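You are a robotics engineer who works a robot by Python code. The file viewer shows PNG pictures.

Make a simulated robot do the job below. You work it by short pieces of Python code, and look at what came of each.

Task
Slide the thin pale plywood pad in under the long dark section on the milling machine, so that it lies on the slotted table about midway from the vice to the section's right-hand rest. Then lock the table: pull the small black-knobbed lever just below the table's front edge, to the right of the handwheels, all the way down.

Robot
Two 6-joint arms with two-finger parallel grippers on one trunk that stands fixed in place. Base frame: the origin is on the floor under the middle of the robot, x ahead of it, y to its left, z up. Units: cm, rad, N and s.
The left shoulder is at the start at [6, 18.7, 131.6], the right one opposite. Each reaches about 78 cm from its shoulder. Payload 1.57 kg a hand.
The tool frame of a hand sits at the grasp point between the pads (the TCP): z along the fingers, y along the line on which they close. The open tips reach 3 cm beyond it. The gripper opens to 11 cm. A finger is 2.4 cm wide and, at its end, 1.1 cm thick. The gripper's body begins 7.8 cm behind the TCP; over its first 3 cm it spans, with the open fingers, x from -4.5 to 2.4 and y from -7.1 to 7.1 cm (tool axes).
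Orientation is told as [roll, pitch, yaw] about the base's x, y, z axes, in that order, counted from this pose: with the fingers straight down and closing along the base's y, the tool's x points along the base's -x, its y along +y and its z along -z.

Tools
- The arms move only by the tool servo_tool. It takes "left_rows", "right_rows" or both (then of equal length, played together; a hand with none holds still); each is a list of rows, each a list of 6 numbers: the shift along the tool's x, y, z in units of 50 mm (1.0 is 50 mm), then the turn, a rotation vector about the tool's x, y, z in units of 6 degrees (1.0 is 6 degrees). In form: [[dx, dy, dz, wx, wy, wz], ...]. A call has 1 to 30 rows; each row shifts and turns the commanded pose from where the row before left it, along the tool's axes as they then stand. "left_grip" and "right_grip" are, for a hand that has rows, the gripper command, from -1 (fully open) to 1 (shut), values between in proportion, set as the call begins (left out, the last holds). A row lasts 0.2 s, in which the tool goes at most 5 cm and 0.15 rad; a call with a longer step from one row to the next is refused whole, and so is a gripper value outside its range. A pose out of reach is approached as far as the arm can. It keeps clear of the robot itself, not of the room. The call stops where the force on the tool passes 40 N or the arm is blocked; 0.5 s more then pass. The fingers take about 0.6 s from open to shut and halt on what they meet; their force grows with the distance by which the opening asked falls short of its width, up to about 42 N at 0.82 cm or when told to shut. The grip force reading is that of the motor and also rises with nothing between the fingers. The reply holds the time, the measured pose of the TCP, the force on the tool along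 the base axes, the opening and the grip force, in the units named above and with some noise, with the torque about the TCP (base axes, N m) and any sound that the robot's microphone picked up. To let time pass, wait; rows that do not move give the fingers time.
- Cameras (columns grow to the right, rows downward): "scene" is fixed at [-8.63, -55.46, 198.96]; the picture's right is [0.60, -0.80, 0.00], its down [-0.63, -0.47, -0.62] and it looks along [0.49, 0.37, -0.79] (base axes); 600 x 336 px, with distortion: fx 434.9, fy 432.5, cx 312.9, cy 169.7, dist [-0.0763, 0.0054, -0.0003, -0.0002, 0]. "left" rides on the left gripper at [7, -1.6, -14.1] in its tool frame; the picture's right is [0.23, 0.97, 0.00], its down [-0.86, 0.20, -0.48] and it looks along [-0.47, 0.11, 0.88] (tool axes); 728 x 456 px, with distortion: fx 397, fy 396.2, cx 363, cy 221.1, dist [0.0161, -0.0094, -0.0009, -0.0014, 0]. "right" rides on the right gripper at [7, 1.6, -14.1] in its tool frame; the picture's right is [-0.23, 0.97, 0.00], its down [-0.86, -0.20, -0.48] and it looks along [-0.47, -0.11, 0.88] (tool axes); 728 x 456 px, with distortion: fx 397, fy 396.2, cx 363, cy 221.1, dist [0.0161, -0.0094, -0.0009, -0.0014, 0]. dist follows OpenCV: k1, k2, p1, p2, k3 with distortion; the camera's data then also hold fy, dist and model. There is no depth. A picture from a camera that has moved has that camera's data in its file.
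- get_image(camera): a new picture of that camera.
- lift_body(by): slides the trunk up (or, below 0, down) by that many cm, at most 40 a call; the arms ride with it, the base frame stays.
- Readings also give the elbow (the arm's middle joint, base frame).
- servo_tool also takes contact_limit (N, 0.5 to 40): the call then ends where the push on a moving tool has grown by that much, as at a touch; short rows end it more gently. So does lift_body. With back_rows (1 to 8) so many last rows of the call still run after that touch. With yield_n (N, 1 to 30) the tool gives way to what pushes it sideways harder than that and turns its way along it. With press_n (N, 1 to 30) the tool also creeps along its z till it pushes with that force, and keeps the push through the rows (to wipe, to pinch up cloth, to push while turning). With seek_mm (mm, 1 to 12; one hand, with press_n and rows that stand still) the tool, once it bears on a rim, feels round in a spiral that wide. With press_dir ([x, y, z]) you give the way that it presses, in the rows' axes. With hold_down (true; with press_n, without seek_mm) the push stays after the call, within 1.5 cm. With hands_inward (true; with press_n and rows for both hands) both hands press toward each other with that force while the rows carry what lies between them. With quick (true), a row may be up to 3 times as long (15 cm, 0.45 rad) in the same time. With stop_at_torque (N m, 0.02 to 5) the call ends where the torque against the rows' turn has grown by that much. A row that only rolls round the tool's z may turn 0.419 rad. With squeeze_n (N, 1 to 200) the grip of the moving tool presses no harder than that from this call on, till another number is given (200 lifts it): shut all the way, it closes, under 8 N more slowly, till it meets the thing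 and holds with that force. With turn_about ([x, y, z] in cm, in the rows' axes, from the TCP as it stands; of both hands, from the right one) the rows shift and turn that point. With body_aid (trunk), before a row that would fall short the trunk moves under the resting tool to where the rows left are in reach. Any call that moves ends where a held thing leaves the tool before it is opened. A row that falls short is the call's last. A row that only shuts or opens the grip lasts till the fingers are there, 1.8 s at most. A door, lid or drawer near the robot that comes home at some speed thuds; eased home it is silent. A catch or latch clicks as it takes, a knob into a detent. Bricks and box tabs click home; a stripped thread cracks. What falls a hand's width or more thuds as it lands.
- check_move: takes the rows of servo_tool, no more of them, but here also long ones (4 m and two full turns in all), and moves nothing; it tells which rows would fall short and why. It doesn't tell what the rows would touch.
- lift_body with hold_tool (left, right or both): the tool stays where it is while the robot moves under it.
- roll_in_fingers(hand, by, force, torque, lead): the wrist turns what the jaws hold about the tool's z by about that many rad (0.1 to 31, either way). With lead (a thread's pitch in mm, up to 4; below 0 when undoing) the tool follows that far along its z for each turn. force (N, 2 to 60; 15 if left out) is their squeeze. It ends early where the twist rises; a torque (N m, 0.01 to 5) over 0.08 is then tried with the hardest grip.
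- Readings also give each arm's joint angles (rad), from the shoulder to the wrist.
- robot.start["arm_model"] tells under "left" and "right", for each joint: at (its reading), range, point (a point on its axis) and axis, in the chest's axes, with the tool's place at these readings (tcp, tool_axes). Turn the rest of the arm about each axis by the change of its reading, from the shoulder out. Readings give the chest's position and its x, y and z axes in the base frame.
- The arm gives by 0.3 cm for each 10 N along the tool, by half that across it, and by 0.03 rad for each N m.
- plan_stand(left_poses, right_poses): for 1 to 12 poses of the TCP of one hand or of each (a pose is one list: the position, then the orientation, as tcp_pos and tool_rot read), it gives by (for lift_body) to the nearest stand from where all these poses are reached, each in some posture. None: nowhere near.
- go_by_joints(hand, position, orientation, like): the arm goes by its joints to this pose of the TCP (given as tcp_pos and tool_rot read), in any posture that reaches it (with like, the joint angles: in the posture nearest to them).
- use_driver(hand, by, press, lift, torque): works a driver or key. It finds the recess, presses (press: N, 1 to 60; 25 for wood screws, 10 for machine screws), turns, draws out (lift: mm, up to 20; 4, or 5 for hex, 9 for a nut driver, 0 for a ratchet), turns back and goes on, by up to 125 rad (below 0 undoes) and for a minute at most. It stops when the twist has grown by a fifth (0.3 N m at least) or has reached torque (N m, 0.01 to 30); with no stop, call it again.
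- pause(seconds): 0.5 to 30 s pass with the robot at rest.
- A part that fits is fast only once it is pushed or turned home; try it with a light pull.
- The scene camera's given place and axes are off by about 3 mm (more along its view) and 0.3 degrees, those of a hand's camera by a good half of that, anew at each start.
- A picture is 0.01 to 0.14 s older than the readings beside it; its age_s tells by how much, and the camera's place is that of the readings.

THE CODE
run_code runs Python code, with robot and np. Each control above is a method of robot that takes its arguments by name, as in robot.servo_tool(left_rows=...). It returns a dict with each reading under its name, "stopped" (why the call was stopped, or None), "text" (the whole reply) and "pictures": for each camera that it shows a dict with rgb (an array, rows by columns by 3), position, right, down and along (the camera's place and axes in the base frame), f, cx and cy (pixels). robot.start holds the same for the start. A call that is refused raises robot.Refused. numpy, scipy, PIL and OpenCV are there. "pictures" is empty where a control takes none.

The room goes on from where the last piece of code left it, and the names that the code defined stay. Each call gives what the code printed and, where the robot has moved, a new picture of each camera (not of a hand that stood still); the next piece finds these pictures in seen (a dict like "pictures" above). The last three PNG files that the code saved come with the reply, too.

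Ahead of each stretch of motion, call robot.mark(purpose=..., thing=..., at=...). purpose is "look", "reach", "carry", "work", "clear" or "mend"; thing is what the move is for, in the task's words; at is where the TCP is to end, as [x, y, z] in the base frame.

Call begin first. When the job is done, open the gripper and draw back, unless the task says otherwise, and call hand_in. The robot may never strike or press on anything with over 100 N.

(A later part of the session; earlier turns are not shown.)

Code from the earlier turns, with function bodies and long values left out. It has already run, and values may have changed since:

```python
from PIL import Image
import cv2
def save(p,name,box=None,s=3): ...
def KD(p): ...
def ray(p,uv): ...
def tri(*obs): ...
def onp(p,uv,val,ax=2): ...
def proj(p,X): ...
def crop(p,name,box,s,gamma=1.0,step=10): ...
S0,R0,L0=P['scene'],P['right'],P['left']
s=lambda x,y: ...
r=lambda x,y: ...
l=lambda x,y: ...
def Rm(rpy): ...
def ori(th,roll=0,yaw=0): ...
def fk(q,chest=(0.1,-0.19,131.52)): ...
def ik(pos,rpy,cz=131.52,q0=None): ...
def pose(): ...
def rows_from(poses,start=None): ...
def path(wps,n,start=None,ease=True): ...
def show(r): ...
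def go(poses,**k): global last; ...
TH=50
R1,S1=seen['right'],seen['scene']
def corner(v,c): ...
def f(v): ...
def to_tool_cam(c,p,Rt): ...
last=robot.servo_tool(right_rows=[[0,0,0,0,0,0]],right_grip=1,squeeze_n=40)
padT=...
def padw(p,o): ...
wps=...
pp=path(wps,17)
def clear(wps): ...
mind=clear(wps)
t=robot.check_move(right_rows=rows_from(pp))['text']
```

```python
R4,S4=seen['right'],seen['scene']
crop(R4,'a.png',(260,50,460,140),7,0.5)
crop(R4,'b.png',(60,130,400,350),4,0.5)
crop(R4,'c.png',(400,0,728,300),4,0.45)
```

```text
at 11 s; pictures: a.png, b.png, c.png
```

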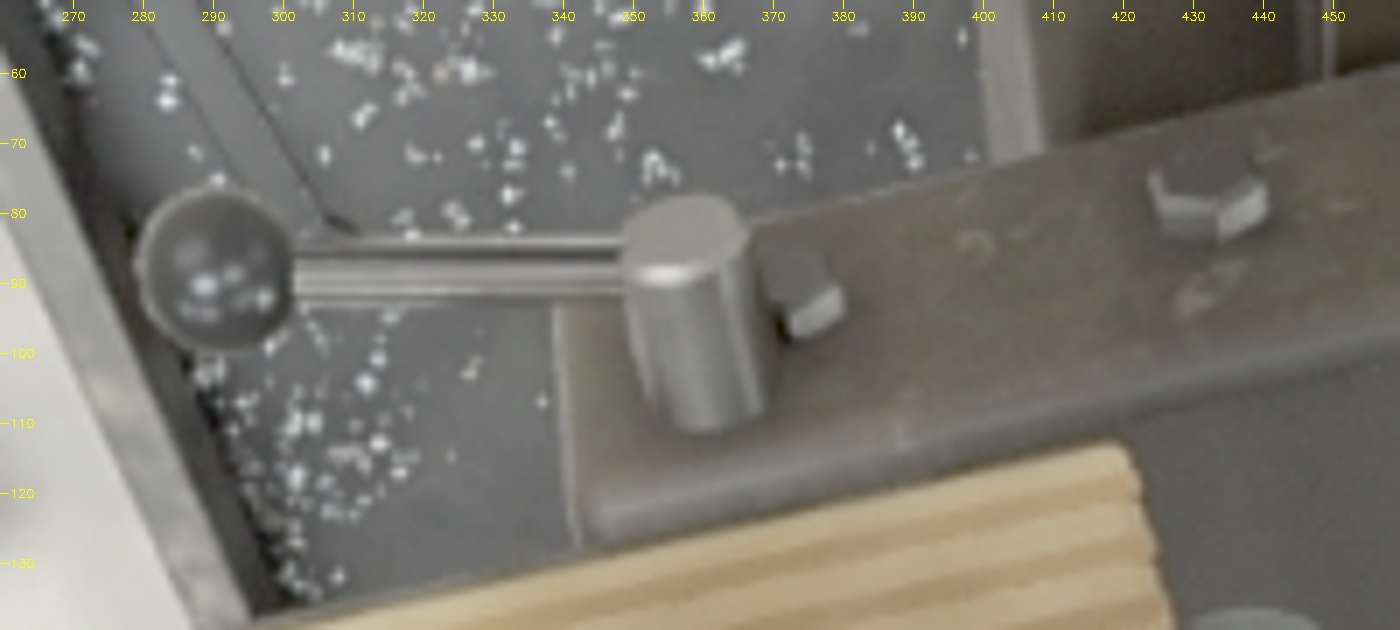

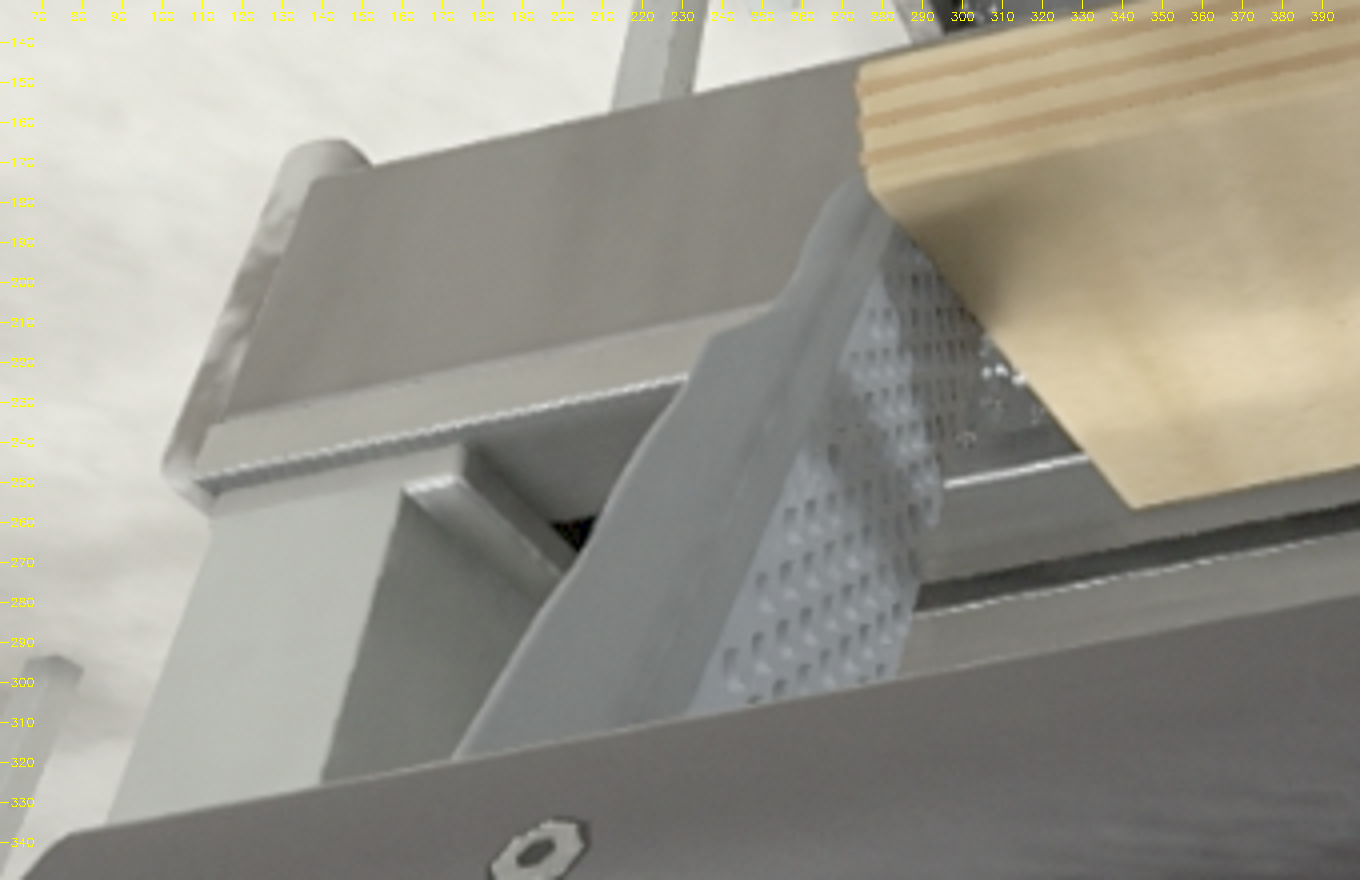

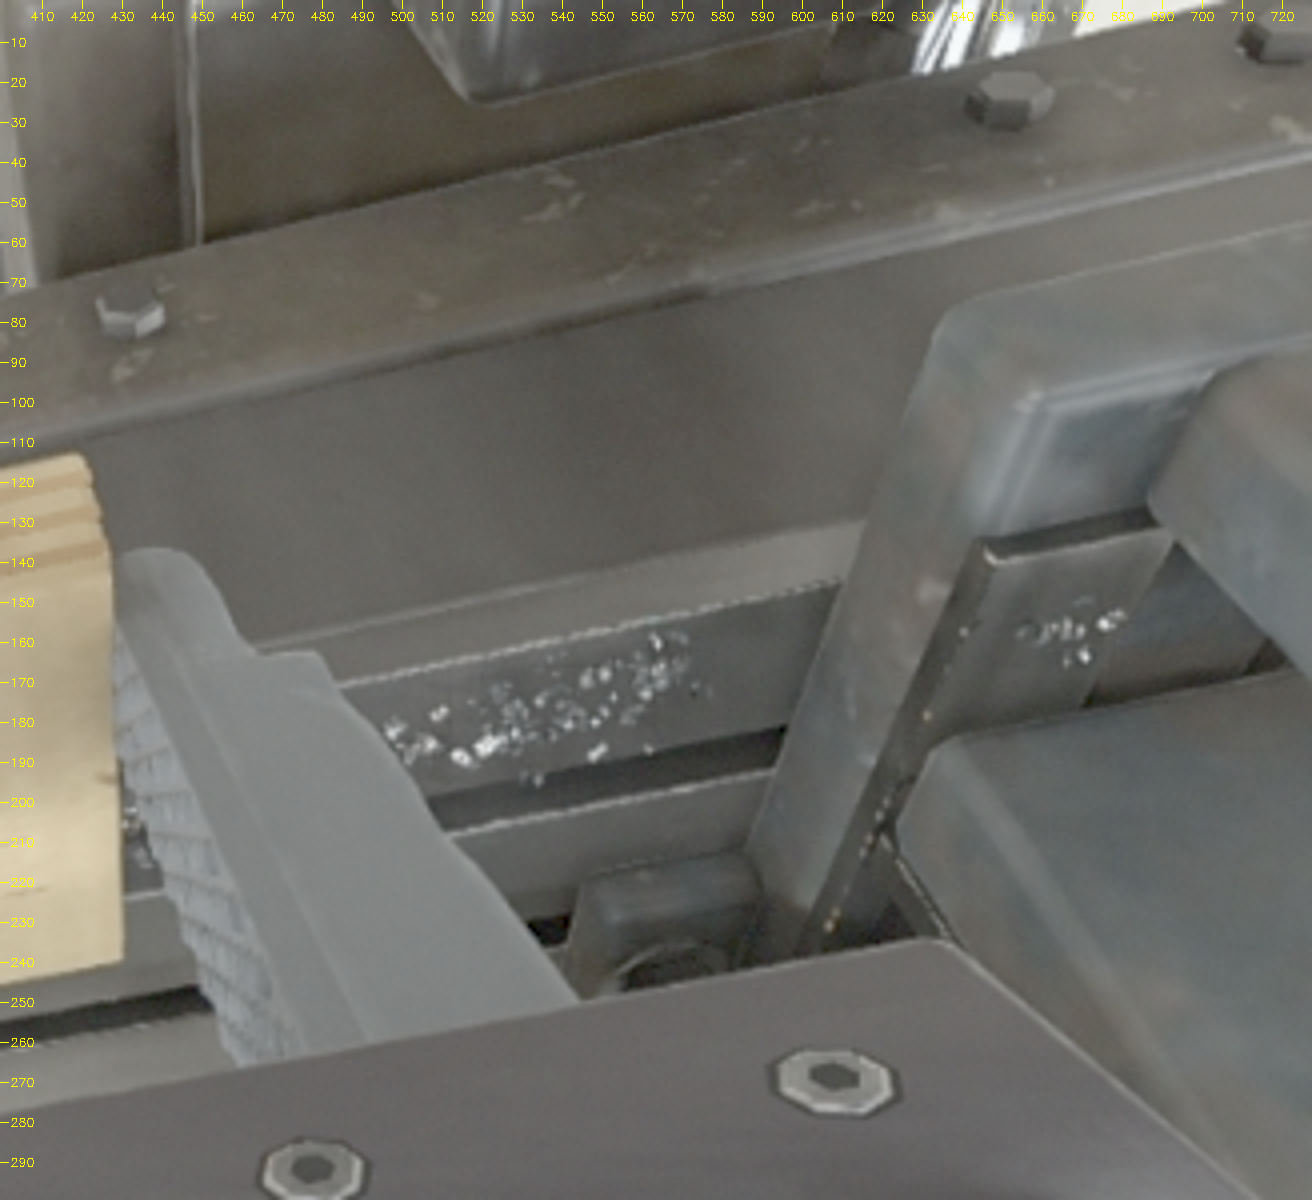

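```python
print(R4['position'])
print('knob',tri((R4,(290.8,88)),(R0,(423.7,131.5)),(L0,(204.8,107.5))))
print('hub face',tri((R4,(357.5,83.3)),(R0,(456.5,131)),(L0,(239.5,121.5))),tri((R4,(357.5,83.3)),(S0,(319,228.5))))
print('rest foot corner',tri((R4,(174.5,248)),(R0,(368,195.5)),(L0,(96,138))))
print('rest col corner',tri((R4,(160,252)),(R0,(361.5,196)),(L0,(87,137.5))))
print('table corner',tri((R4,(108,250)),(R0,(333,196)),(L0,(56,126))))
print('vice rail corner',tri((R4,(647,139)),(R0,(600.5,128.5))))
for z in (90.5,91,91.5,92):
    print(z,'slot far edge R4',onp(R4,(512,208),z),onp(R4,(296,251),z),'R0',onp(R0,(375,216.5),z),'L0',onp(L0,(325,211),z),'R1',onp(R1,(286,39),z),'front',onp(R4,(485,171),z),onp(R4,(230,224),z),'slot2',onp(R4,(290,276),z),onp(R4,(290,283),z))
print('vice side',onp(R4,(596,181),91.2),'lug',onp(R4,(543,226),91.2),'rest side',onp(R4,(197,259),91.2))
```

```text
[ 29.26 -14.44 110.76]
knob (array([ 45.99, -21.37,  82.07]), [0.15, 0.07, 0.16])
hub face (array([ 47.08, -16.24,  81.86]), [0.16, 0.12, 0.22]) (array([ 46.49, -16.05,  83.53]), [0.23, 0.23])
rest foot corner (array([ 49.9 , -31.3 ,  92.65]), [0.24, 0.19, 0.41])
rest col corner (array([ 49.78, -32.23,  92.9 ]), [0.25, 0.15, 0.37])
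table corner (array([ 49.35, -36.31,  92.08]), [0.24, 0.22, 0.37])
vice rail corner (array([46.58, -1.02, 95.02]), [0.12, 0.12])
90.5 slot far edge R4 [56.35 -5.92 90.5 ] [ 56.34 -24.5   90.5 ] R0 [ 54.64 -31.43  90.5 ] L0 [54.4  -0.91 90.5 ] R1 [ 59.76 -31.27  90.5 ] front [51.28 -8.25 90.5 ] [ 51.19 -28.06  90.5 ] slot2 [ 60.04 -26.42  90.5 ] [ 61.26 -26.87  90.5 ]
91 slot far edge R4 [55.69 -6.13 91.  ] [ 55.67 -24.25  91.  ] R0 [ 54.37 -31.39  91.  ] L0 [54.14 -0.91 91.  ] R1 [ 59.32 -31.15  91.  ] front [50.74 -8.41 91.  ] [ 50.65 -27.72  91.  ] slot2 [ 59.28 -26.12  91.  ] [ 60.47 -26.56  91.  ]
91.5 slot far edge R4 [55.02 -6.34 91.5 ] [ 55.   -24.01  91.5 ] R0 [ 54.11 -31.34  91.5 ] L0 [53.88 -0.92 91.5 ] R1 [ 58.88 -31.03  91.5 ] front [50.2  -8.56 91.5 ] [ 50.11 -27.39  91.5 ] slot2 [ 58.52 -25.83  91.5 ] [ 59.68 -26.26  91.5 ]
92 slot far edge R4 [54.35 -6.55 92.  ] [ 54.33 -23.76  92.  ] R0 [ 53.85 -31.3   92.  ] L0 [53.62 -0.92 92.  ] R1 [ 58.43 -30.9   92.  ] front [49.65 -8.71 92.  ] [ 49.57 -27.05  92.  ] slot2 [ 57.76 -25.53  92.  ] [ 58.89 -25.95  92.  ]
vice side [54.17 -0.12 91.2 ] lug [58.79 -3.36 91.2 ] rest side [ 53.8  -32.19  91.2 ]
at 11 s; pictures: none, as the robot has not moved
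```

```python
wps=[((43.5,-15.9,98.4),ori(58)),((47.0,-15.9,96.6),ori(49.8))]
pp=path(wps,8)
print(clear(wps),[padw(p,o)[2].tolist() for p,o in pp])
t=robot.check_move(right_rows=rows_from(pp+[(np.array([47.8,-15.9,95.0]),ori(49.8))]))['text'];print(t)
if 'every row is in reach' in t:
    robot.mark(purpose="carry",thing="thin pale plywood pad",at=[47.5,-15.9,95.7])
    go(pp)
    go(path([((47.8,-15.9,95.0),ori(49.8))],8,ease=False),contact_limit=3)
    print(last['text'])
```

```text
3.225888104803919 [[51.7, -15.9, 93.9], [52.5, -15.8, 93.8], [53.5, -15.8, 93.7], [54.7, -15.8, 93.6], [55.8, -15.8, 93.5], [57.0, -15.8, 93.5], [57.9, -15.8, 93.4], [58.5, -15.8, 93.4]]
every row is in reach
stopped: None | t 13.2 pos [46.87, -15.97, 96.77] rot [-0.002, -0.706, 0.001] F [0.2, 0.7, -0.2] M [-0.05, 0.01, 0.03] w 5.87 gf 42.0 q [-0.113, 1.134, 0.0, 2.222, 0.094, -0.92, 0.028] chest [0.18, -0.13, 131.62]
stopped: stopped in row 7 (right hand): the force on the tool changed by as much as was asked; the commanded pose now lies on the row's line, as far along as the tool got | t 15.2 pos [47.64, -15.93, 95.63] rot [-0.001, -0.706, -0.001] F [-0.2, -0.3, -0.3] M [0.01, 0.0, -0.03] w 5.87 gf 41.9 q [-0.113, 1.176, 0.0, 2.166, 0.094, -0.906, 0.028] chest [0.19, -0.12, 131.61]
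time: 15.2
left_tcp_pos: [34.46, 0.06, 127.95]
left_tool_rot: [0.002, 0.002, 0.001]
left_ft_force: [0.0, 0.2, 0.1]
left_moment: [0.01, 0.03, -0.02]
left_grip_width: 11.0
left_grasp_force: 0.0
left_joint angles: [-0.578, 0.216, 0.0, 1.744, 0.0, 1.183, 0.578]
left_elbow: [13.86, 13.59, 158.72]
right_tcp_pos: [47.64, -15.93, 95.63]
right_tool_rot: [-0.001, -0.706, -0.001]
right_ft_force: [-0.2, -0.3, -0.3]
right_moment: [0.01, 0.0, -0.03]
right_grip_width: 5.87
right_grasp_force: 41.9
right_joint angles: [-0.113, 1.176, 0.0, 2.166, 0.094, -0.906, 0.028]
right_elbow: [33.44, -15.64, 139.41]
right joints allow a turn about the tool's z of: [2.967, -2.967]
trunk travel left (down, up): [-84.4, 14.6]
chest position: [0.19, -0.12, 131.61]
chest axes: [[1.0, 0.0, -0.0014], [0.0, 1.0, 0.0004], [0.0014, -0.0004, 1.0]]
stopped in row 7 (right hand): the force on the tool changed by as much as was asked; the commanded pose now lies on the row's line, as far along as the tool got
at 15 s; pictures: scene, right
```

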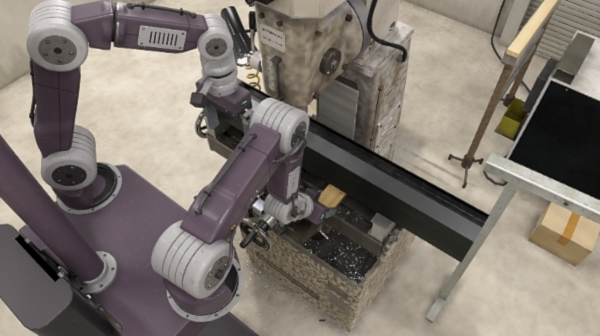

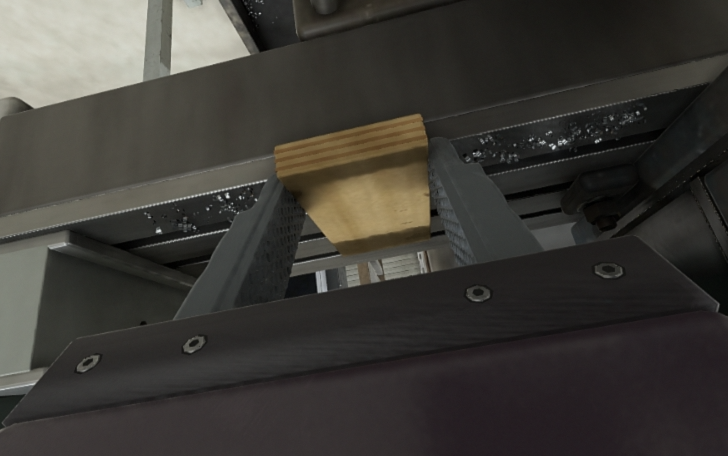

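```python
R5=seen['right']
print('back edge',onp(R5,(310,273),92.3),'front',onp(R5,(140,210),92.3),onp(R5,(620,104),92.3))
p,o=pose()
robot.mark(purpose="work",thing="thin pale plywood pad",at=[52.4,-15.9,95.62])
go(path([((52.4,-15.9,95.62),np.array([0,-0.703,0]))],9),contact_limit=8)
```

```text
back edge [ 66.57 -23.71  92.3 ] front [ 49.34 -27.18  92.3 ] [49.33 -4.29 92.3 ]
stopped: None | t 17.9 pos [52.28, -15.99, 95.61] rot [-0.001, -0.703, 0.0] F [0.1, 0.2, -1.0] M [0.0, -0.01, -0.02] w 5.87 gf 42.1 q [-0.096, 1.18, 0.0, 1.976, 0.094, -0.719, 0.002] chest [0.17, -0.13, 131.62]
at 18 s; pictures: scene, right
```

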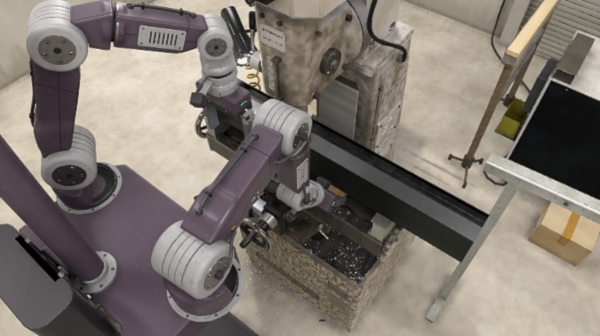

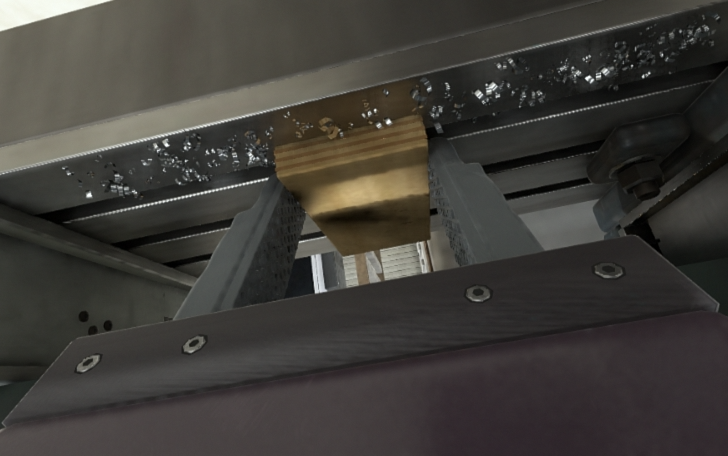

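```python
R6=seen['right']
robot.mark(purpose="clear",thing="thin pale plywood pad",at=[45.5,-16.2,96.8])
last=robot.servo_tool(right_rows=[[0,0,0,0,0,0]],right_grip=-0.5);show(last)
go(path([((49,-16,96.6),ori(52)),((45.5,-16.2,96.8),ori(58))],7))
```

```text
stopped: None | t 18.4 pos [52.24, -15.99, 95.62] rot [0.001, -0.701, -0.002] F [-0.1, 0.7, 0.2] M [0.02, 0.01, 0.0] w 8.27 gf 0.1 q [-0.094, 1.178, 0.0, 1.979, 0.093, -0.719, 0.003] chest [0.18, -0.12, 131.62]
stopped: None | t 20.3 pos [45.6, -16.1, 96.79] rot [0.003, -0.558, 0.002] F [-0.6, -0.3, 0.9] M [-0.04, 0.0, 0.03] w 8.27 gf 0.1 q [-0.098, 1.056, 0.0, 2.211, 0.077, -0.684, 0.021] chest [0.16, -0.11, 131.62]
at 20 s; pictures: scene, right
```

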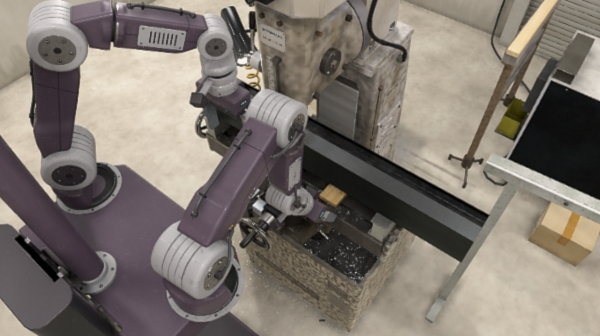

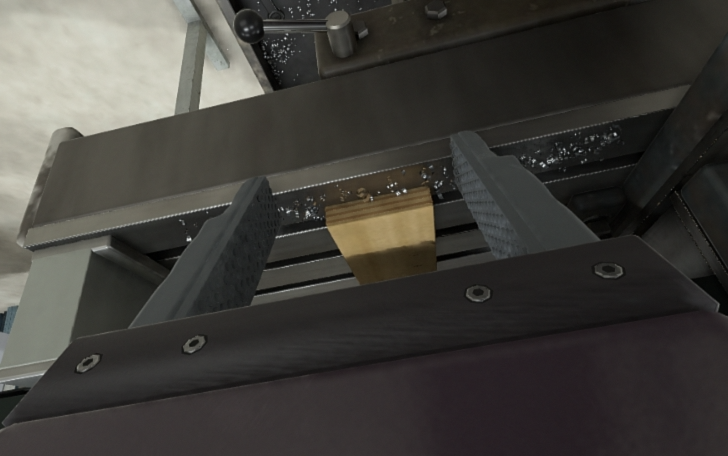

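```python
R7,S7=seen['right'],seen['scene']
print('pad near corners',onp(R7,(326,206.5),92.3),onp(R7,(429,186),92.3),'rest',onp(R7,(112,235),92.3),'vice',onp(R7,(640,160),92.3))
crop(R7,'a.png',(220,0,400,90),7.5,0.5)
crop(R0,'b.png',(405,115,475,155),16,0.5,5)
crop(S0,'c.png',(305,212,345,250),24,0.5,5)
```

```text
pad near corners [ 51.73 -19.04  92.3 ] [ 51.83 -12.9   92.3 ] rest [ 50.08 -31.55  92.3 ] vice [53.75 -0.54 92.3 ]
at 20 s; pictures: a.png, b.png, c.png
```

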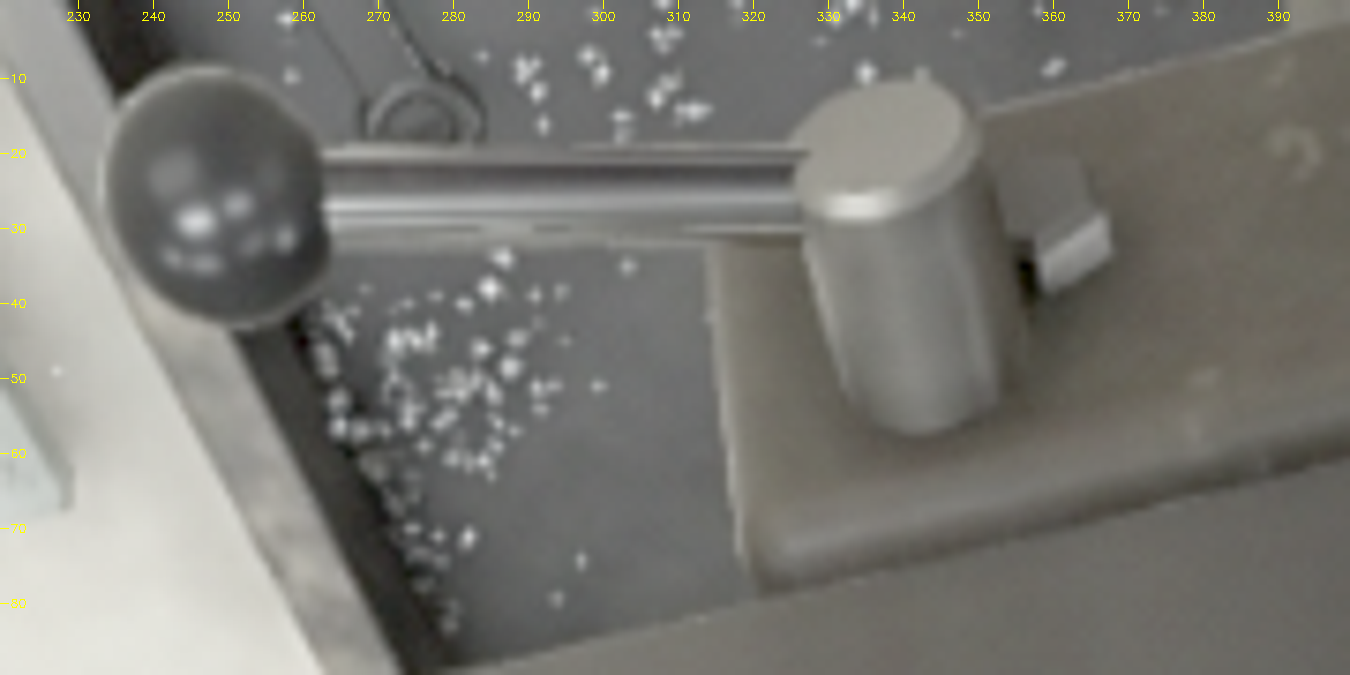

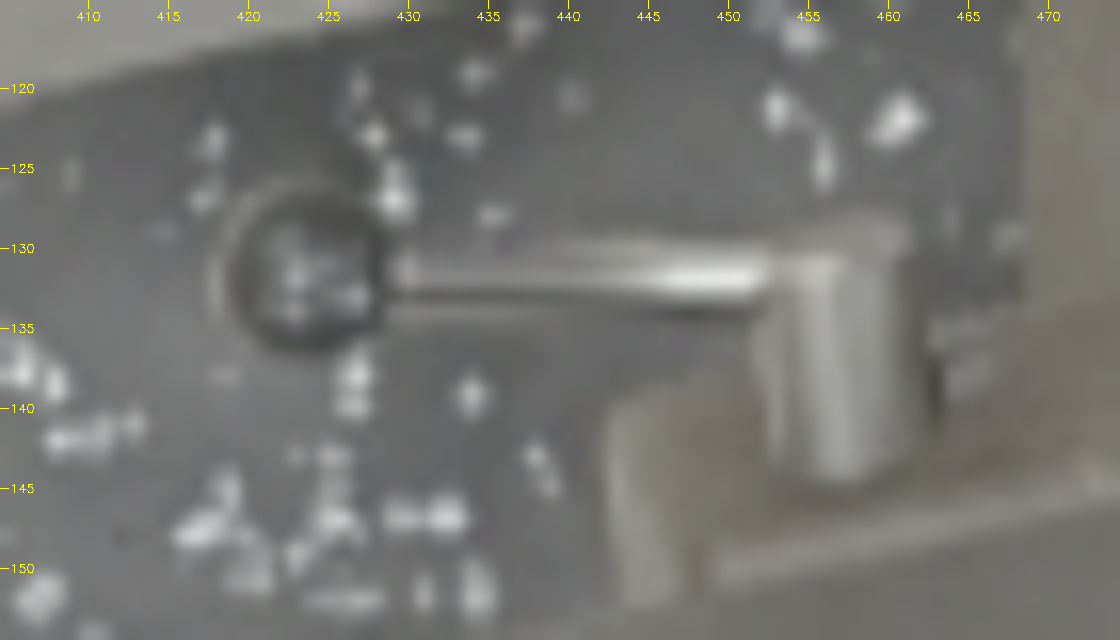

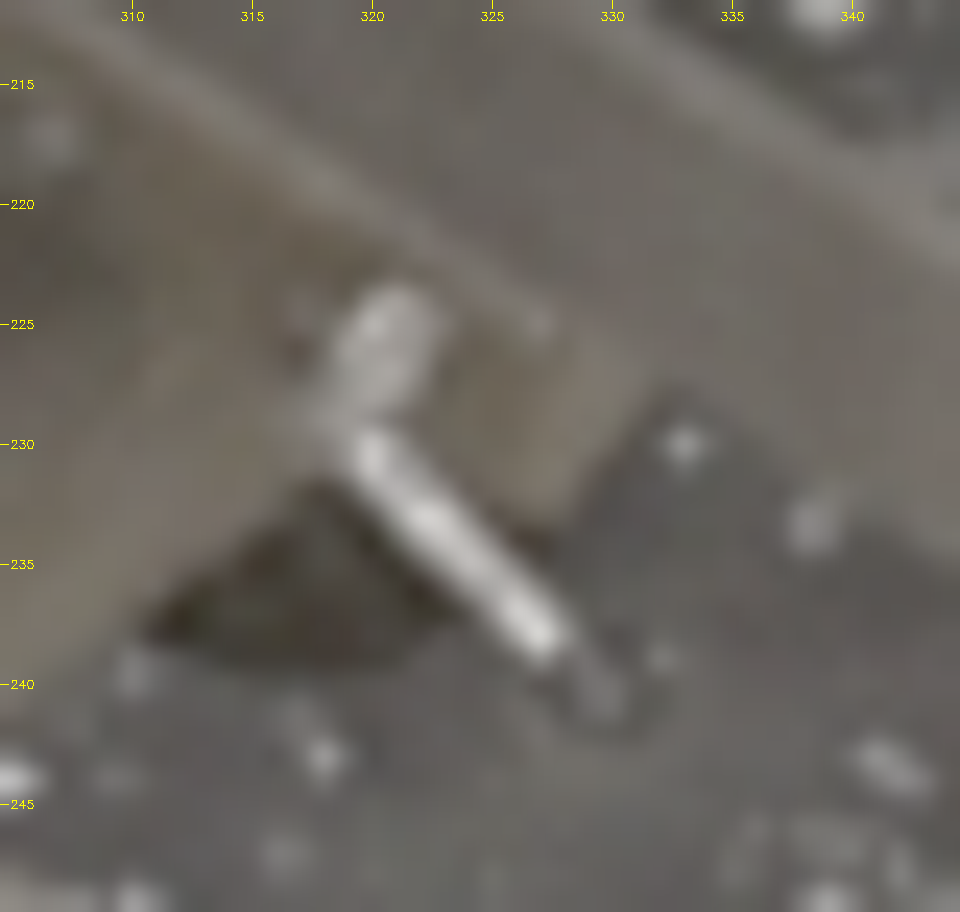

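```python
print(R7['position'])
print('knob',tri((R4,(290.7,88)),(R0,(423.5,131.2)),(R7,(248.4,25.7))),tri((R4,(290.7,88)),(R0,(423.5,131.2)),(R7,(248.4,25.7)),(L0,(204.8,107.5)),(S0,(329.5,240))))
print('hub face',tri((R4,(357.5,83)),(R0,(457,129.5)),(R7,(337.3,18))),tri((R4,(357.5,83)),(R0,(457,129.5)),(R7,(337.3,18)),(L0,(239.8,120.8)),(S0,(318.3,229.5))))
print('hub base top',tri((R4,(360.5,111)),(R0,(457,144.5)),(R7,(341,57.3))))
print('saddle corner',tri((R4,(343,127)),(R0,(445,152)),(R7,(320,78.5))))
```

```text
[ 32.29 -14.61 105.01]
knob (array([ 45.86, -21.42,  82.46]), [0.07, 0.11, 0.05]) (array([ 45.52, -21.11,  83.2 ]), [0.08, 0.43, 0.09, 0.25, 0.35])
hub face (array([ 46.8 , -16.24,  82.45]), [0.09, 0.13, 0.05]) (array([ 46.53, -16.08,  82.94]), [0.07, 0.34, 0.09, 0.25, 0.28])
hub base top (array([ 49.01, -16.59,  83.07]), [0.13, 0.16, 0.06])
saddle corner (array([ 49.87, -18.42,  83.35]), [0.23, 0.43, 0.2])
at 20 s; pictures: none, as the robot has not moved
```

```python
HUB=np.array([45.8,-16.2,82.6]);LL=5.17
def lever_pose(al,phi,gap=0,yb=0,beta=25):
    o=np.array([np.radians(phi),-np.radians(beta),0]);a=np.radians(al)
    k=HUB+np.array([0,-LL*np.cos(a),-LL*np.sin(a)])
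    return k-Rm(o)@np.array([0.05,yb,3.9+gap]),o
pre=lever_pose(0,10,1.6,-0.2)
print(pre)
pp=path([((43.6,-19,94.5),ori(62,0.06)),pre],9)
arc=[lever_pose(a,10+a*0.5) for a in range(0,101,10)]
for p,o in arc: print(p.round(1),ik(p,o))
t=robot.check_move(right_rows=rows_from(pp+arc))['text'];print(t)
if 'every row is in reach' in robot.check_move(right_rows=rows_from(pp))['text']:
    robot.mark(purpose="reach",thing="small black-knobbed lever",at=pre[0].round(1).tolist())
    go(pp,right_grip=1,squeeze_n=20)
```

```text
(array([ 43.54155044, -22.12810343,  87.5615708 ]), array([ 0.17453293, -0.43633231,  0.        ]))
[ 44.2 -22.   86.1] (array([ 0.26,  1.4 ,  0.  ,  1.86, -0.54, -0.57,  0.22]), np.float64(0.39), 0.0)
[ 44.3 -22.3  85.1] (array([ 0.33,  1.45, -0.  ,  1.78, -0.79, -0.56,  0.38]), np.float64(0.4), 0.0)
[ 44.3 -22.4  84.2] (array([ 0.39,  1.51,  0.  ,  1.68, -1.04, -0.57,  0.56]), np.float64(0.39), 0.0)
[ 44.4 -22.3  83.2] (array([ 0.44,  1.57, -0.  ,  1.57, -1.29, -0.61,  0.75]), np.float64(0.35), 0.0)
[ 44.4 -22.1  82.4] (array([ 0.48,  1.64, -0.  ,  1.43, -1.51, -0.66,  0.93]), np.float64(0.3), 0.0)
[ 44.5 -21.8  81.6] (array([ 0.51,  1.72,  0.  ,  1.29,  1.45,  0.74, -2.05]), np.float64(0.95), 0.0)
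[ 44.6 -21.3  80.9] (array([ 0.53,  1.81,  0.  ,  1.11,  1.31,  0.84, -1.91]), np.float64(0.89), 0.0)
[ 44.7 -20.7  80.3] (array([ 0.55,  1.92, -0.  ,  0.9 ,  1.19,  0.96, -1.77]), np.float64(0.78), 0.0)
[ 44.8 -20.1  79.8] (array([ 0.55,  2.08, -0.  ,  0.59,  1.09,  1.11, -1.6 ]), np.float64(0.56), 0.0)
[ 44.9 -19.4  79.5] (array([ 0.55,  2.25, -0.  ,  0.25,  1.04,  1.27, -1.44]), np.float64(0.21), 0.97)
[ 45.  -18.7  79.3] (array([ 0.55,  2.26, -0.  ,  0.25,  1.06,  1.31, -1.45]), np.float64(0.21), 2.5)
right hand would fall short: row 18, 19, 20 (row 18: joint 5 at its end (1 is at the shoulder); short by 0.7 cm and 0.087 rad; the last pose is in reach with the trunk moved by -15.0 cm; with body_aid the robot looks for a place from which the rows are in reach)
stopped: None | t 22.6 pos [43.57, -22.18, 87.41] rot [0.176, -0.433, -0.001] F [0.0, 0.4, -0.2] M [-0.02, -0.01, 0.01] w 4.25 gf 0.0 q [0.269, 1.349, 0.0, 1.932, -0.527, -0.583, 0.201] chest [0.16, -0.16, 131.62]
at 23 s; pictures: scene, right
```

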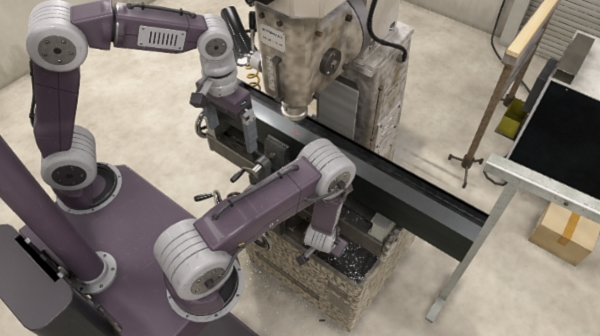

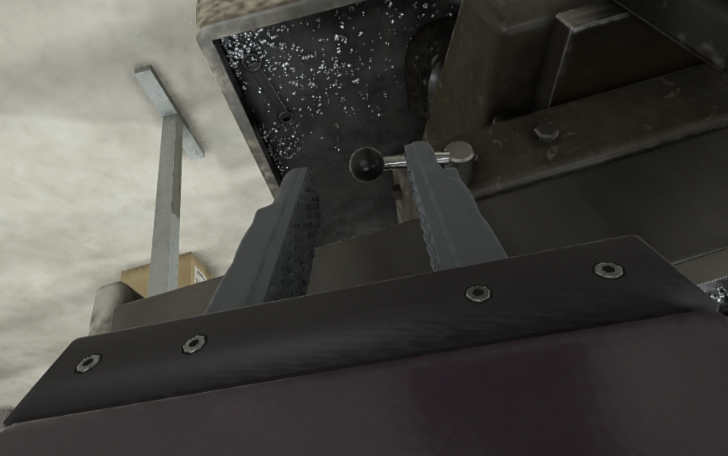

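```python
R8=seen['right']
print(last['text'][-500:])
g=robot.get_image(camera='right');print({k:v for k,v in g.items() if k!='pictures'})
R8b=g['pictures']['right']
crop(R8b,'a.png',(270,100,510,230),5.8,0.5)
```

```text
-22.18, 87.41]
right_tool_rot: [0.176, -0.433, -0.001]
right_ft_force: [0.0, 0.4, -0.2]
right_moment: [-0.02, -0.01, 0.01]
right_grip_width: 4.25
right_grasp_force: 0.0
right_joint angles: [0.269, 1.349, 0.0, 1.932, -0.527, -0.583, 0.201]
right_elbow: [33.58, -26.27, 134.58]
right joints allow a turn about the tool's z of: [2.793, -3.142]
trunk travel left (down, up): [-84.4, 14.6]
chest position: [0.16, -0.16, 131.62]
chest axes: [[1.0, 0.0, -0.0012], [0.0, 1.0, 0.0006], [0.0012, -0.0006, 1.0]]
{'stopped': None, 'text': 'taken', 'taken': ''}
at 24 s; pictures: a.png
```

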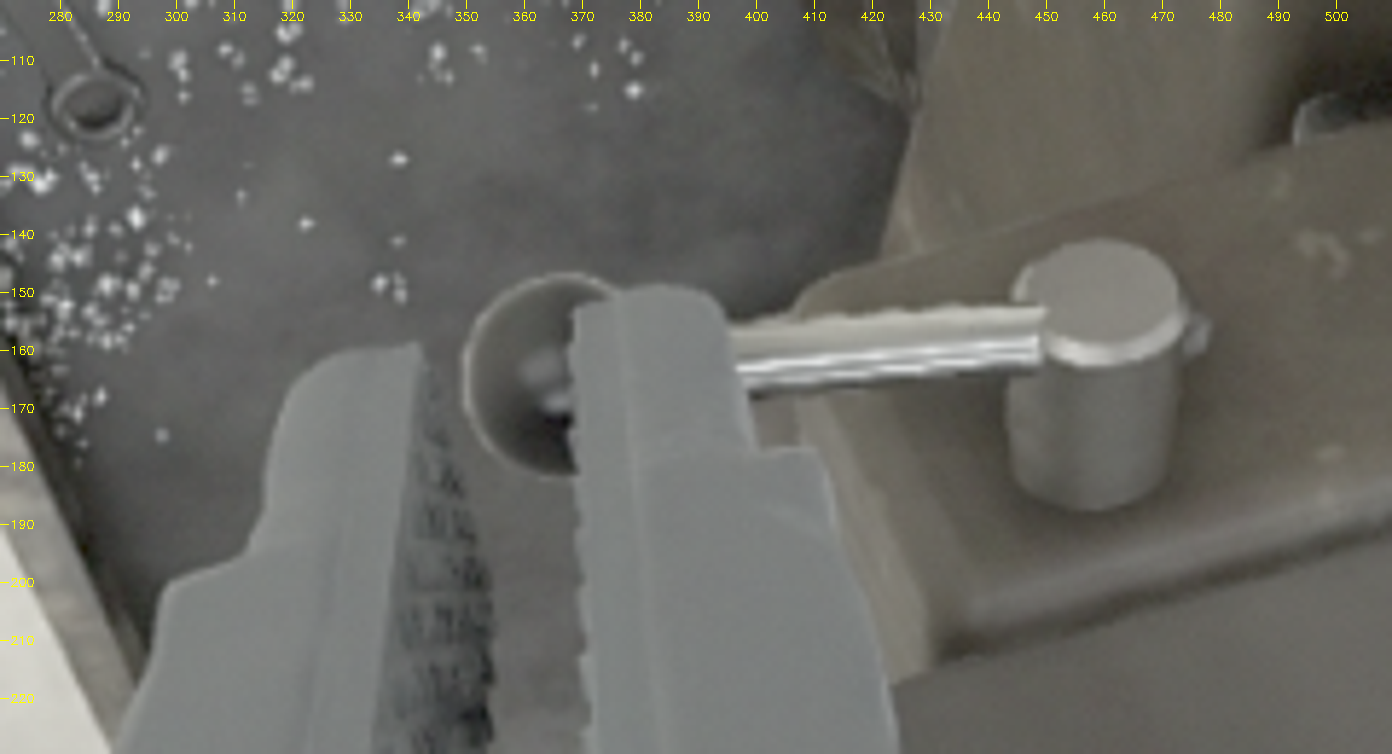

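```python
K=tri((R4,(290.7,88)),(R0,(423.5,131.2)),(R7,(248.4,25.7)),(R8b,(366.8,164)),(R8,(366.5,164)));print('knob',K)
H=tri((R4,(357.5,83)),(R0,(457,129.5)),(R7,(337.3,18)),(R8b,(460,150)),(R8b,(460,150)));print('hub',H)
p,o=pose();print('knob in tool',Rm(o).T@(K[0]-p),'r',17.6/397*np.linalg.norm(K[0]-R8b['position']))
print('knee corner',tri((R4,(401,73)),(R8b,(422,143))))
```

```text
knob (array([ 45.6 , -21.24,  83.  ]), [0.01, 0.29, 0.01, 0.24, 0.13])
hub (array([ 46.46, -16.14,  82.99]), [0.07, 0.3, 0.04, 0.18, 0.18])
knob in tool [0.00861831 0.07750831 4.94434204] r 0.9061987893382702
knee corner (array([ 55.28, -13.09,  71.04]), [1.55, 1.55])
at 24 s; pictures: none, as the robot has not moved
```

```python
HUB=np.array([45.6,-16.14,83.0]);LL=5.1
print('knee front corner',tri((R0,(470,93)),(L0,(282,103))))
def lp(a): return lever_pose(a,10+max(a,0)*0.39,0,-0.1+0.3*a/90)
arc=[lever_pose(0,10,0.5,0)]+[lp(a) for a in range(0,97,6)]
t=robot.check_move(right_rows=rows_from(arc))['text'];print(t)
if 'every row is in reach' in t:
    robot.mark(purpose="work",thing="small black-knobbed lever",at=lp(90)[0].round(1).tolist())
    go(arc,contact_limit=12)
    print(last['text'][-400:])
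```

```text
knee front corner (array([ 44.59, -11.63,  72.31]), [0.48, 0.48])
every row is in reach
stopped: stopped in row 17 (right hand): the force on the tool changed by as much as was asked; the commanded pose now lies on the row's line, as far along as the tool got | t 28.4 pos [44.38, -20.33, 81.01] rot [0.703, -0.437, 0.004] F [-0.6, -2.2, 1.1] M [-0.02, 0.02, 0.0] w 0.0 gf 17.2 q [0.511, 1.794, 0.0, 1.166, -1.787, -0.831, 1.187] chest [0.11, -0.19, 131.61]
122.27]
right joints allow a turn about the tool's z of: [1.745, -4.189]
trunk travel left (down, up): [-84.4, 14.6]
chest position: [0.11, -0.19, 131.61]
chest axes: [[1.0, 0.0002, -0.0007], [-0.0002, 1.0, 0.001], [0.0007, -0.001, 1.0]]
stopped in row 17 (right hand): the force on the tool changed by as much as was asked; the commanded pose now lies on the row's line, as far along as the tool got
at 28 s; pictures: scene, right
```

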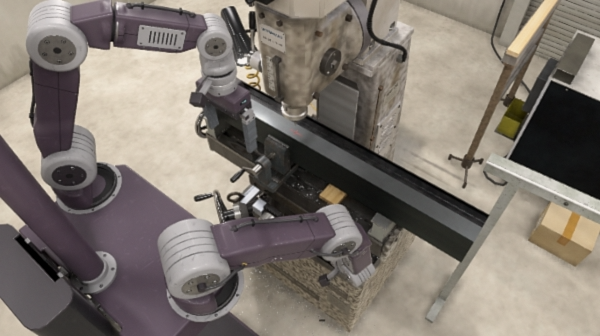

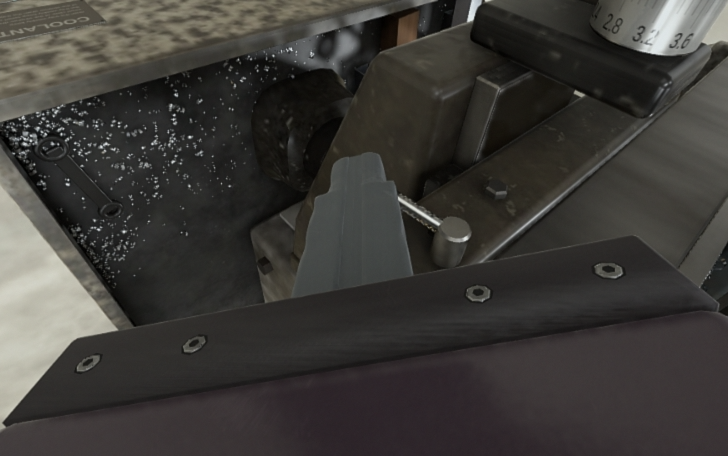

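```python
R9=seen['right'];print(last['text'])
def overlay(p,name,box,s,angs):
    crop(p,name,box,s,0.55);a=np.array(Image.open(name))
    h=np.array([46.7,-16.14,83.0])
    for al in angs:
        k=HUB+np.array([0,-LL*np.cos(np.radians(al)),-LL*np.sin(np.radians(al))])
        uv=(proj(p,[h,k])+.5-box[:2])*s
        cv2.circle(a,tuple(int(v) for v in uv[0]),3,(255,0,0),-1);cv2.circle(a,tuple(int(v) for v in uv[1]),3,(255,0,0),-1)
        cv2.circle(a,tuple(int(v) for v in uv.mean(0)),2,(255,0,0),-1)
        cv2.putText(a,str(al),tuple(int(v) for v in uv[1]+[5,0]),0,.45,(0,255,0),1)
    Image.fromarray(a).save(name)
overlay(R9,'a.png',(320,130,500,280),7,[50,60,70,80,90])
```

```text
time: 28.4
left_tcp_pos: [34.4, 0.06, 127.98]
left_tool_rot: [0.002, 0.002, 0.001]
left_ft_force: [-1.2, 0.2, 0.0]
left_moment: [0.03, -0.01, 0.01]
left_grip_width: 11.0
left_grasp_force: 0.0
left_joint angles: [-0.578, 0.216, 0.0, 1.744, 0.0, 1.183, 0.576]
left_elbow: [14.12, 13.61, 159.02]
right_tcp_pos: [44.38, -20.33, 81.01]
right_tool_rot: [0.703, -0.437, 0.004]
right_ft_force: [-0.6, -2.2, 1.1]
right_moment: [-0.02, 0.02, 0.0]
right_grip_width: 0.0
right_grasp_force: 17.2
right_joint angles: [0.511, 1.794, 0.0, 1.166, -1.787, -0.831, 1.187]
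right_elbow: [29.92, -31.82, 122.27]
right joints allow a turn about the tool's z of: [1.745, -4.189]
trunk travel left (down, up): [-84.4, 14.6]
chest position: [0.11, -0.19, 131.61]
chest axes: [[1.0, 0.0002, -0.0007], [-0.0002, 1.0, 0.001], [0.0007, -0.001, 1.0]]
stopped in row 17 (right hand): the force on the tool changed by as much as was asked; the commanded pose now lies on the row's line, as far along as the tool got
at 28 s; pictures: a.png
```

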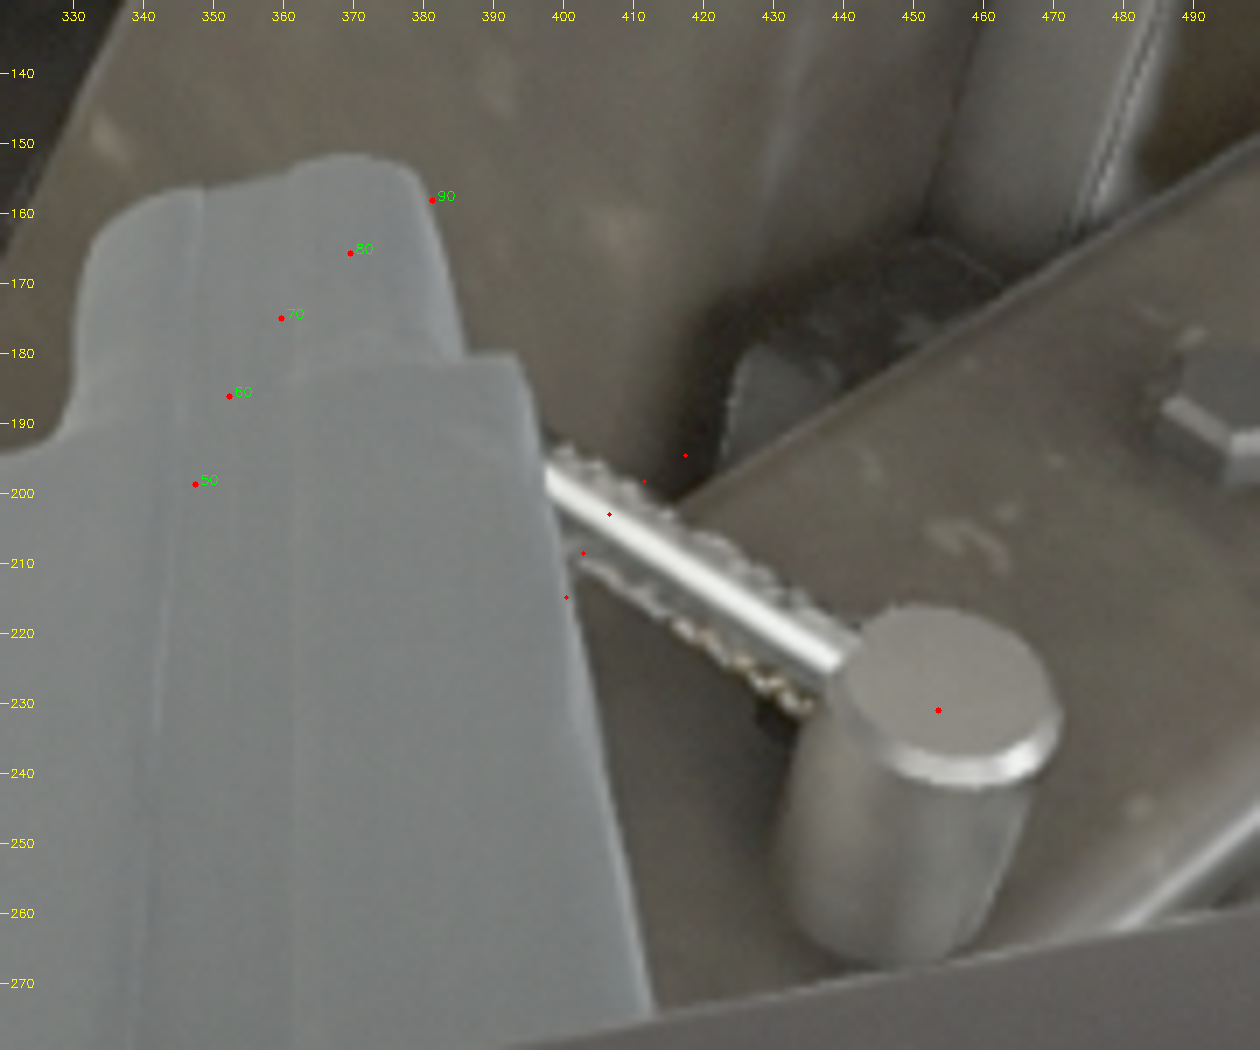

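```python
p,o=pose()
tg=p+1.3*np.array([0.05,.9,-.43])
robot.mark(purpose="work",thing="small black-knobbed lever",at=tg.round(1).tolist())
go(path([(tg,o)],9,ease=False),contact_limit=18)
```

```text
stopped: stopped in row 7 (right hand): the force on the tool changed by as much as was asked; the commanded pose now lies on the row's line, as far along as the tool got | t 30.3 pos [44.35, -20.32, 81.0] rot [0.699, -0.445, -0.003] F [-3.0, -4.8, 3.3] M [-0.02, -0.03, -0.04] w 0.0 gf 17.0 q [0.511, 1.792, 0.0, 1.178, -1.766, -0.827, 1.168] chest [0.03, -0.14, 131.43]
at 30 s; pictures: scene
```

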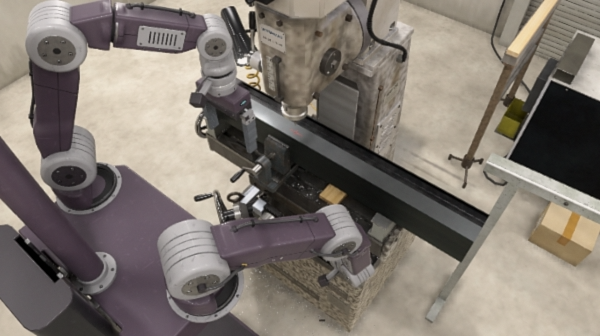

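```python
R10=robot.get_image(camera='right')['pictures']['right']
overlay(R10,'a.png',(320,130,500,280),7,[50,60,70,80,90])
```

```text
at 30 s; pictures: a.png
```

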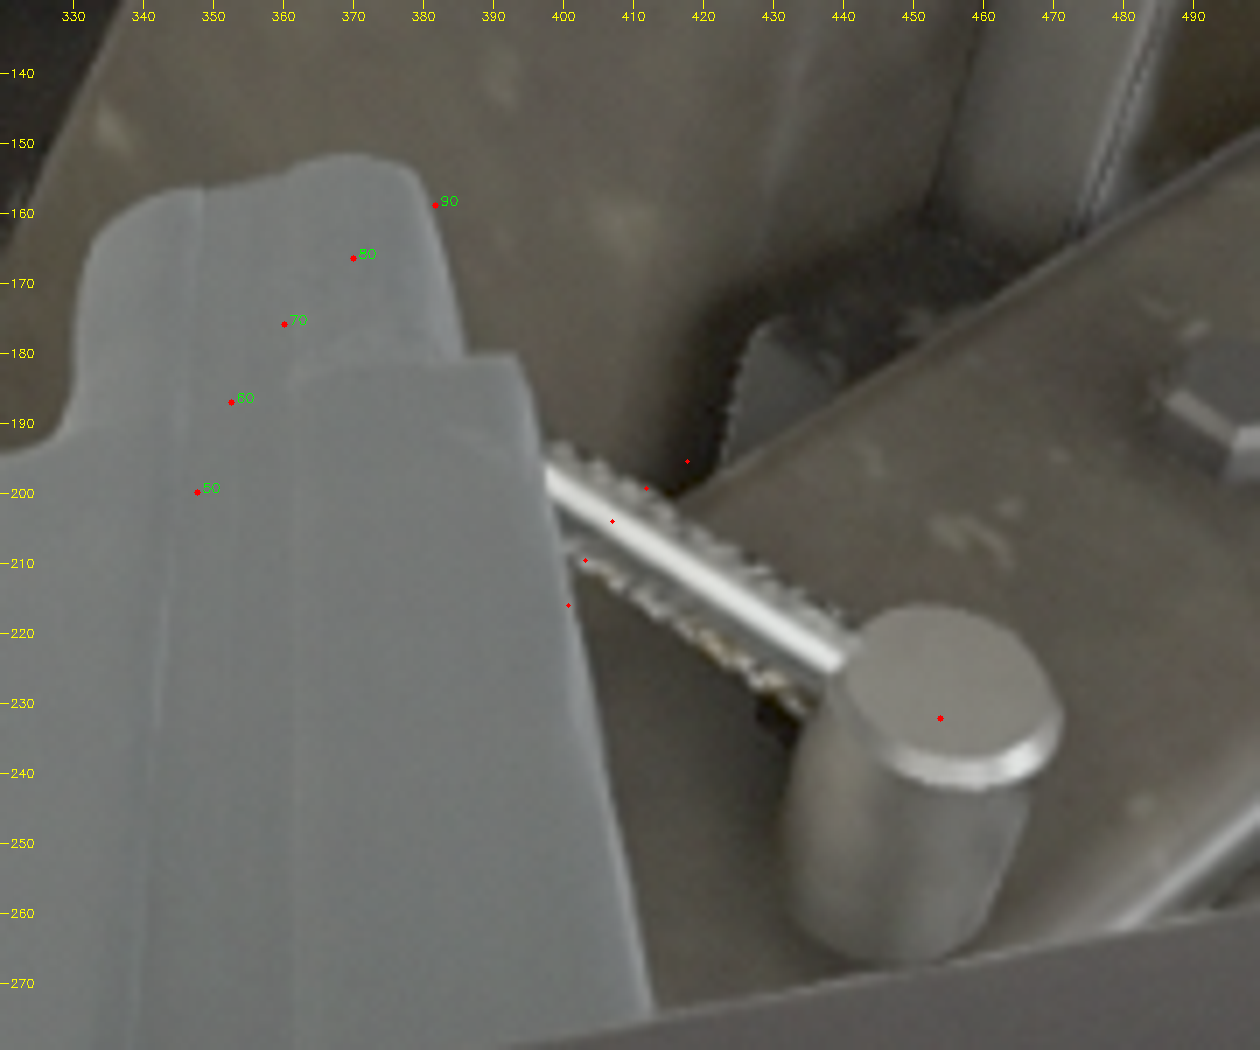

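```python
p,o=pose()
p1=p-4.5*Rm(o)[:,2]+np.array([-.4,0,0]);o1=np.array([0.6,-0.436,0])
end=(np.array([39,-21,102.]),ori(66))
pa=path([(p1,o1)],4);pb=path([end],9,start=(p1,o1))
t=robot.check_move(right_rows=rows_from(pa+pb))['text'];print(t)
if 'every row is in reach' in t:
    robot.mark(purpose="clear",thing="small black-knobbed lever",at=end[0].tolist())
    go(pa)
    go(path([end],9),right_grip=-1,squeeze_n=200)
```

```text
every row is in reach
stopped: None | t 31.6 pos [42.61, -23.09, 84.02] rot [0.61, -0.431, 0.001] F [0.1, -1.1, 0.1] M [0.0, 0.0, 0.01] w 0.0 gf 17.0 q [0.574, 1.614, 0.0, 1.457, -1.682, -0.737, 0.997] chest [0.09, -0.12, 131.59]
stopped: None | t 33.8 pos [38.93, -20.77, 101.88] rot [0.0, -0.417, 0.004] F [0.2, -0.5, -0.1] M [-0.02, -0.02, 0.05] w 11.01 gf 0.0 q [0.091, 0.778, 0.0, 2.473, -0.077, -0.529, -0.021] chest [0.17, -0.06, 131.52]
at 34 s; pictures: scene, right
```

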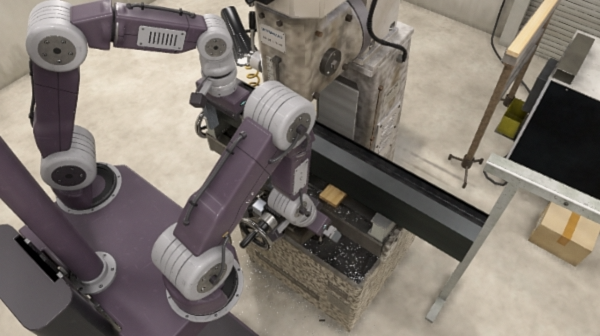

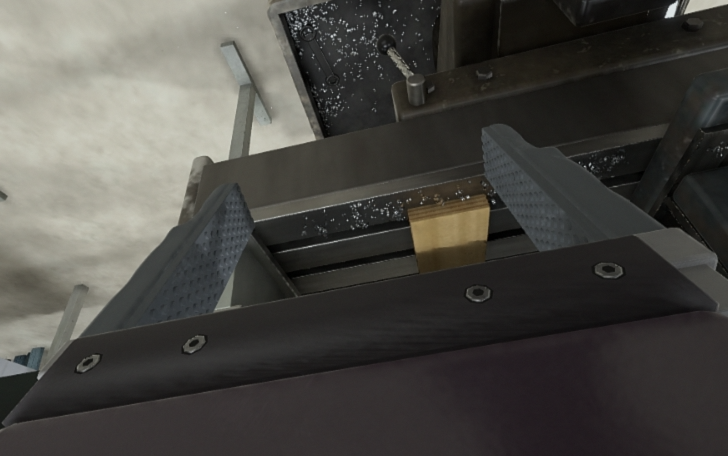

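```python
RF=robot.get_image(camera='right')['pictures']['right']
overlay(RF,'a.png',(330,15,470,125),8,[0,50,60,70,80,90])
print(onp(RF,(408,209),92.3),onp(RF,(485,194),92.3))
crop(seen['scene'],'b.png',(200,110,440,280),5,0.7)
```

```text
[ 51.57 -18.99  92.3 ] [ 51.65 -12.92  92.3 ]
at 34 s; pictures: a.png, b.png
```

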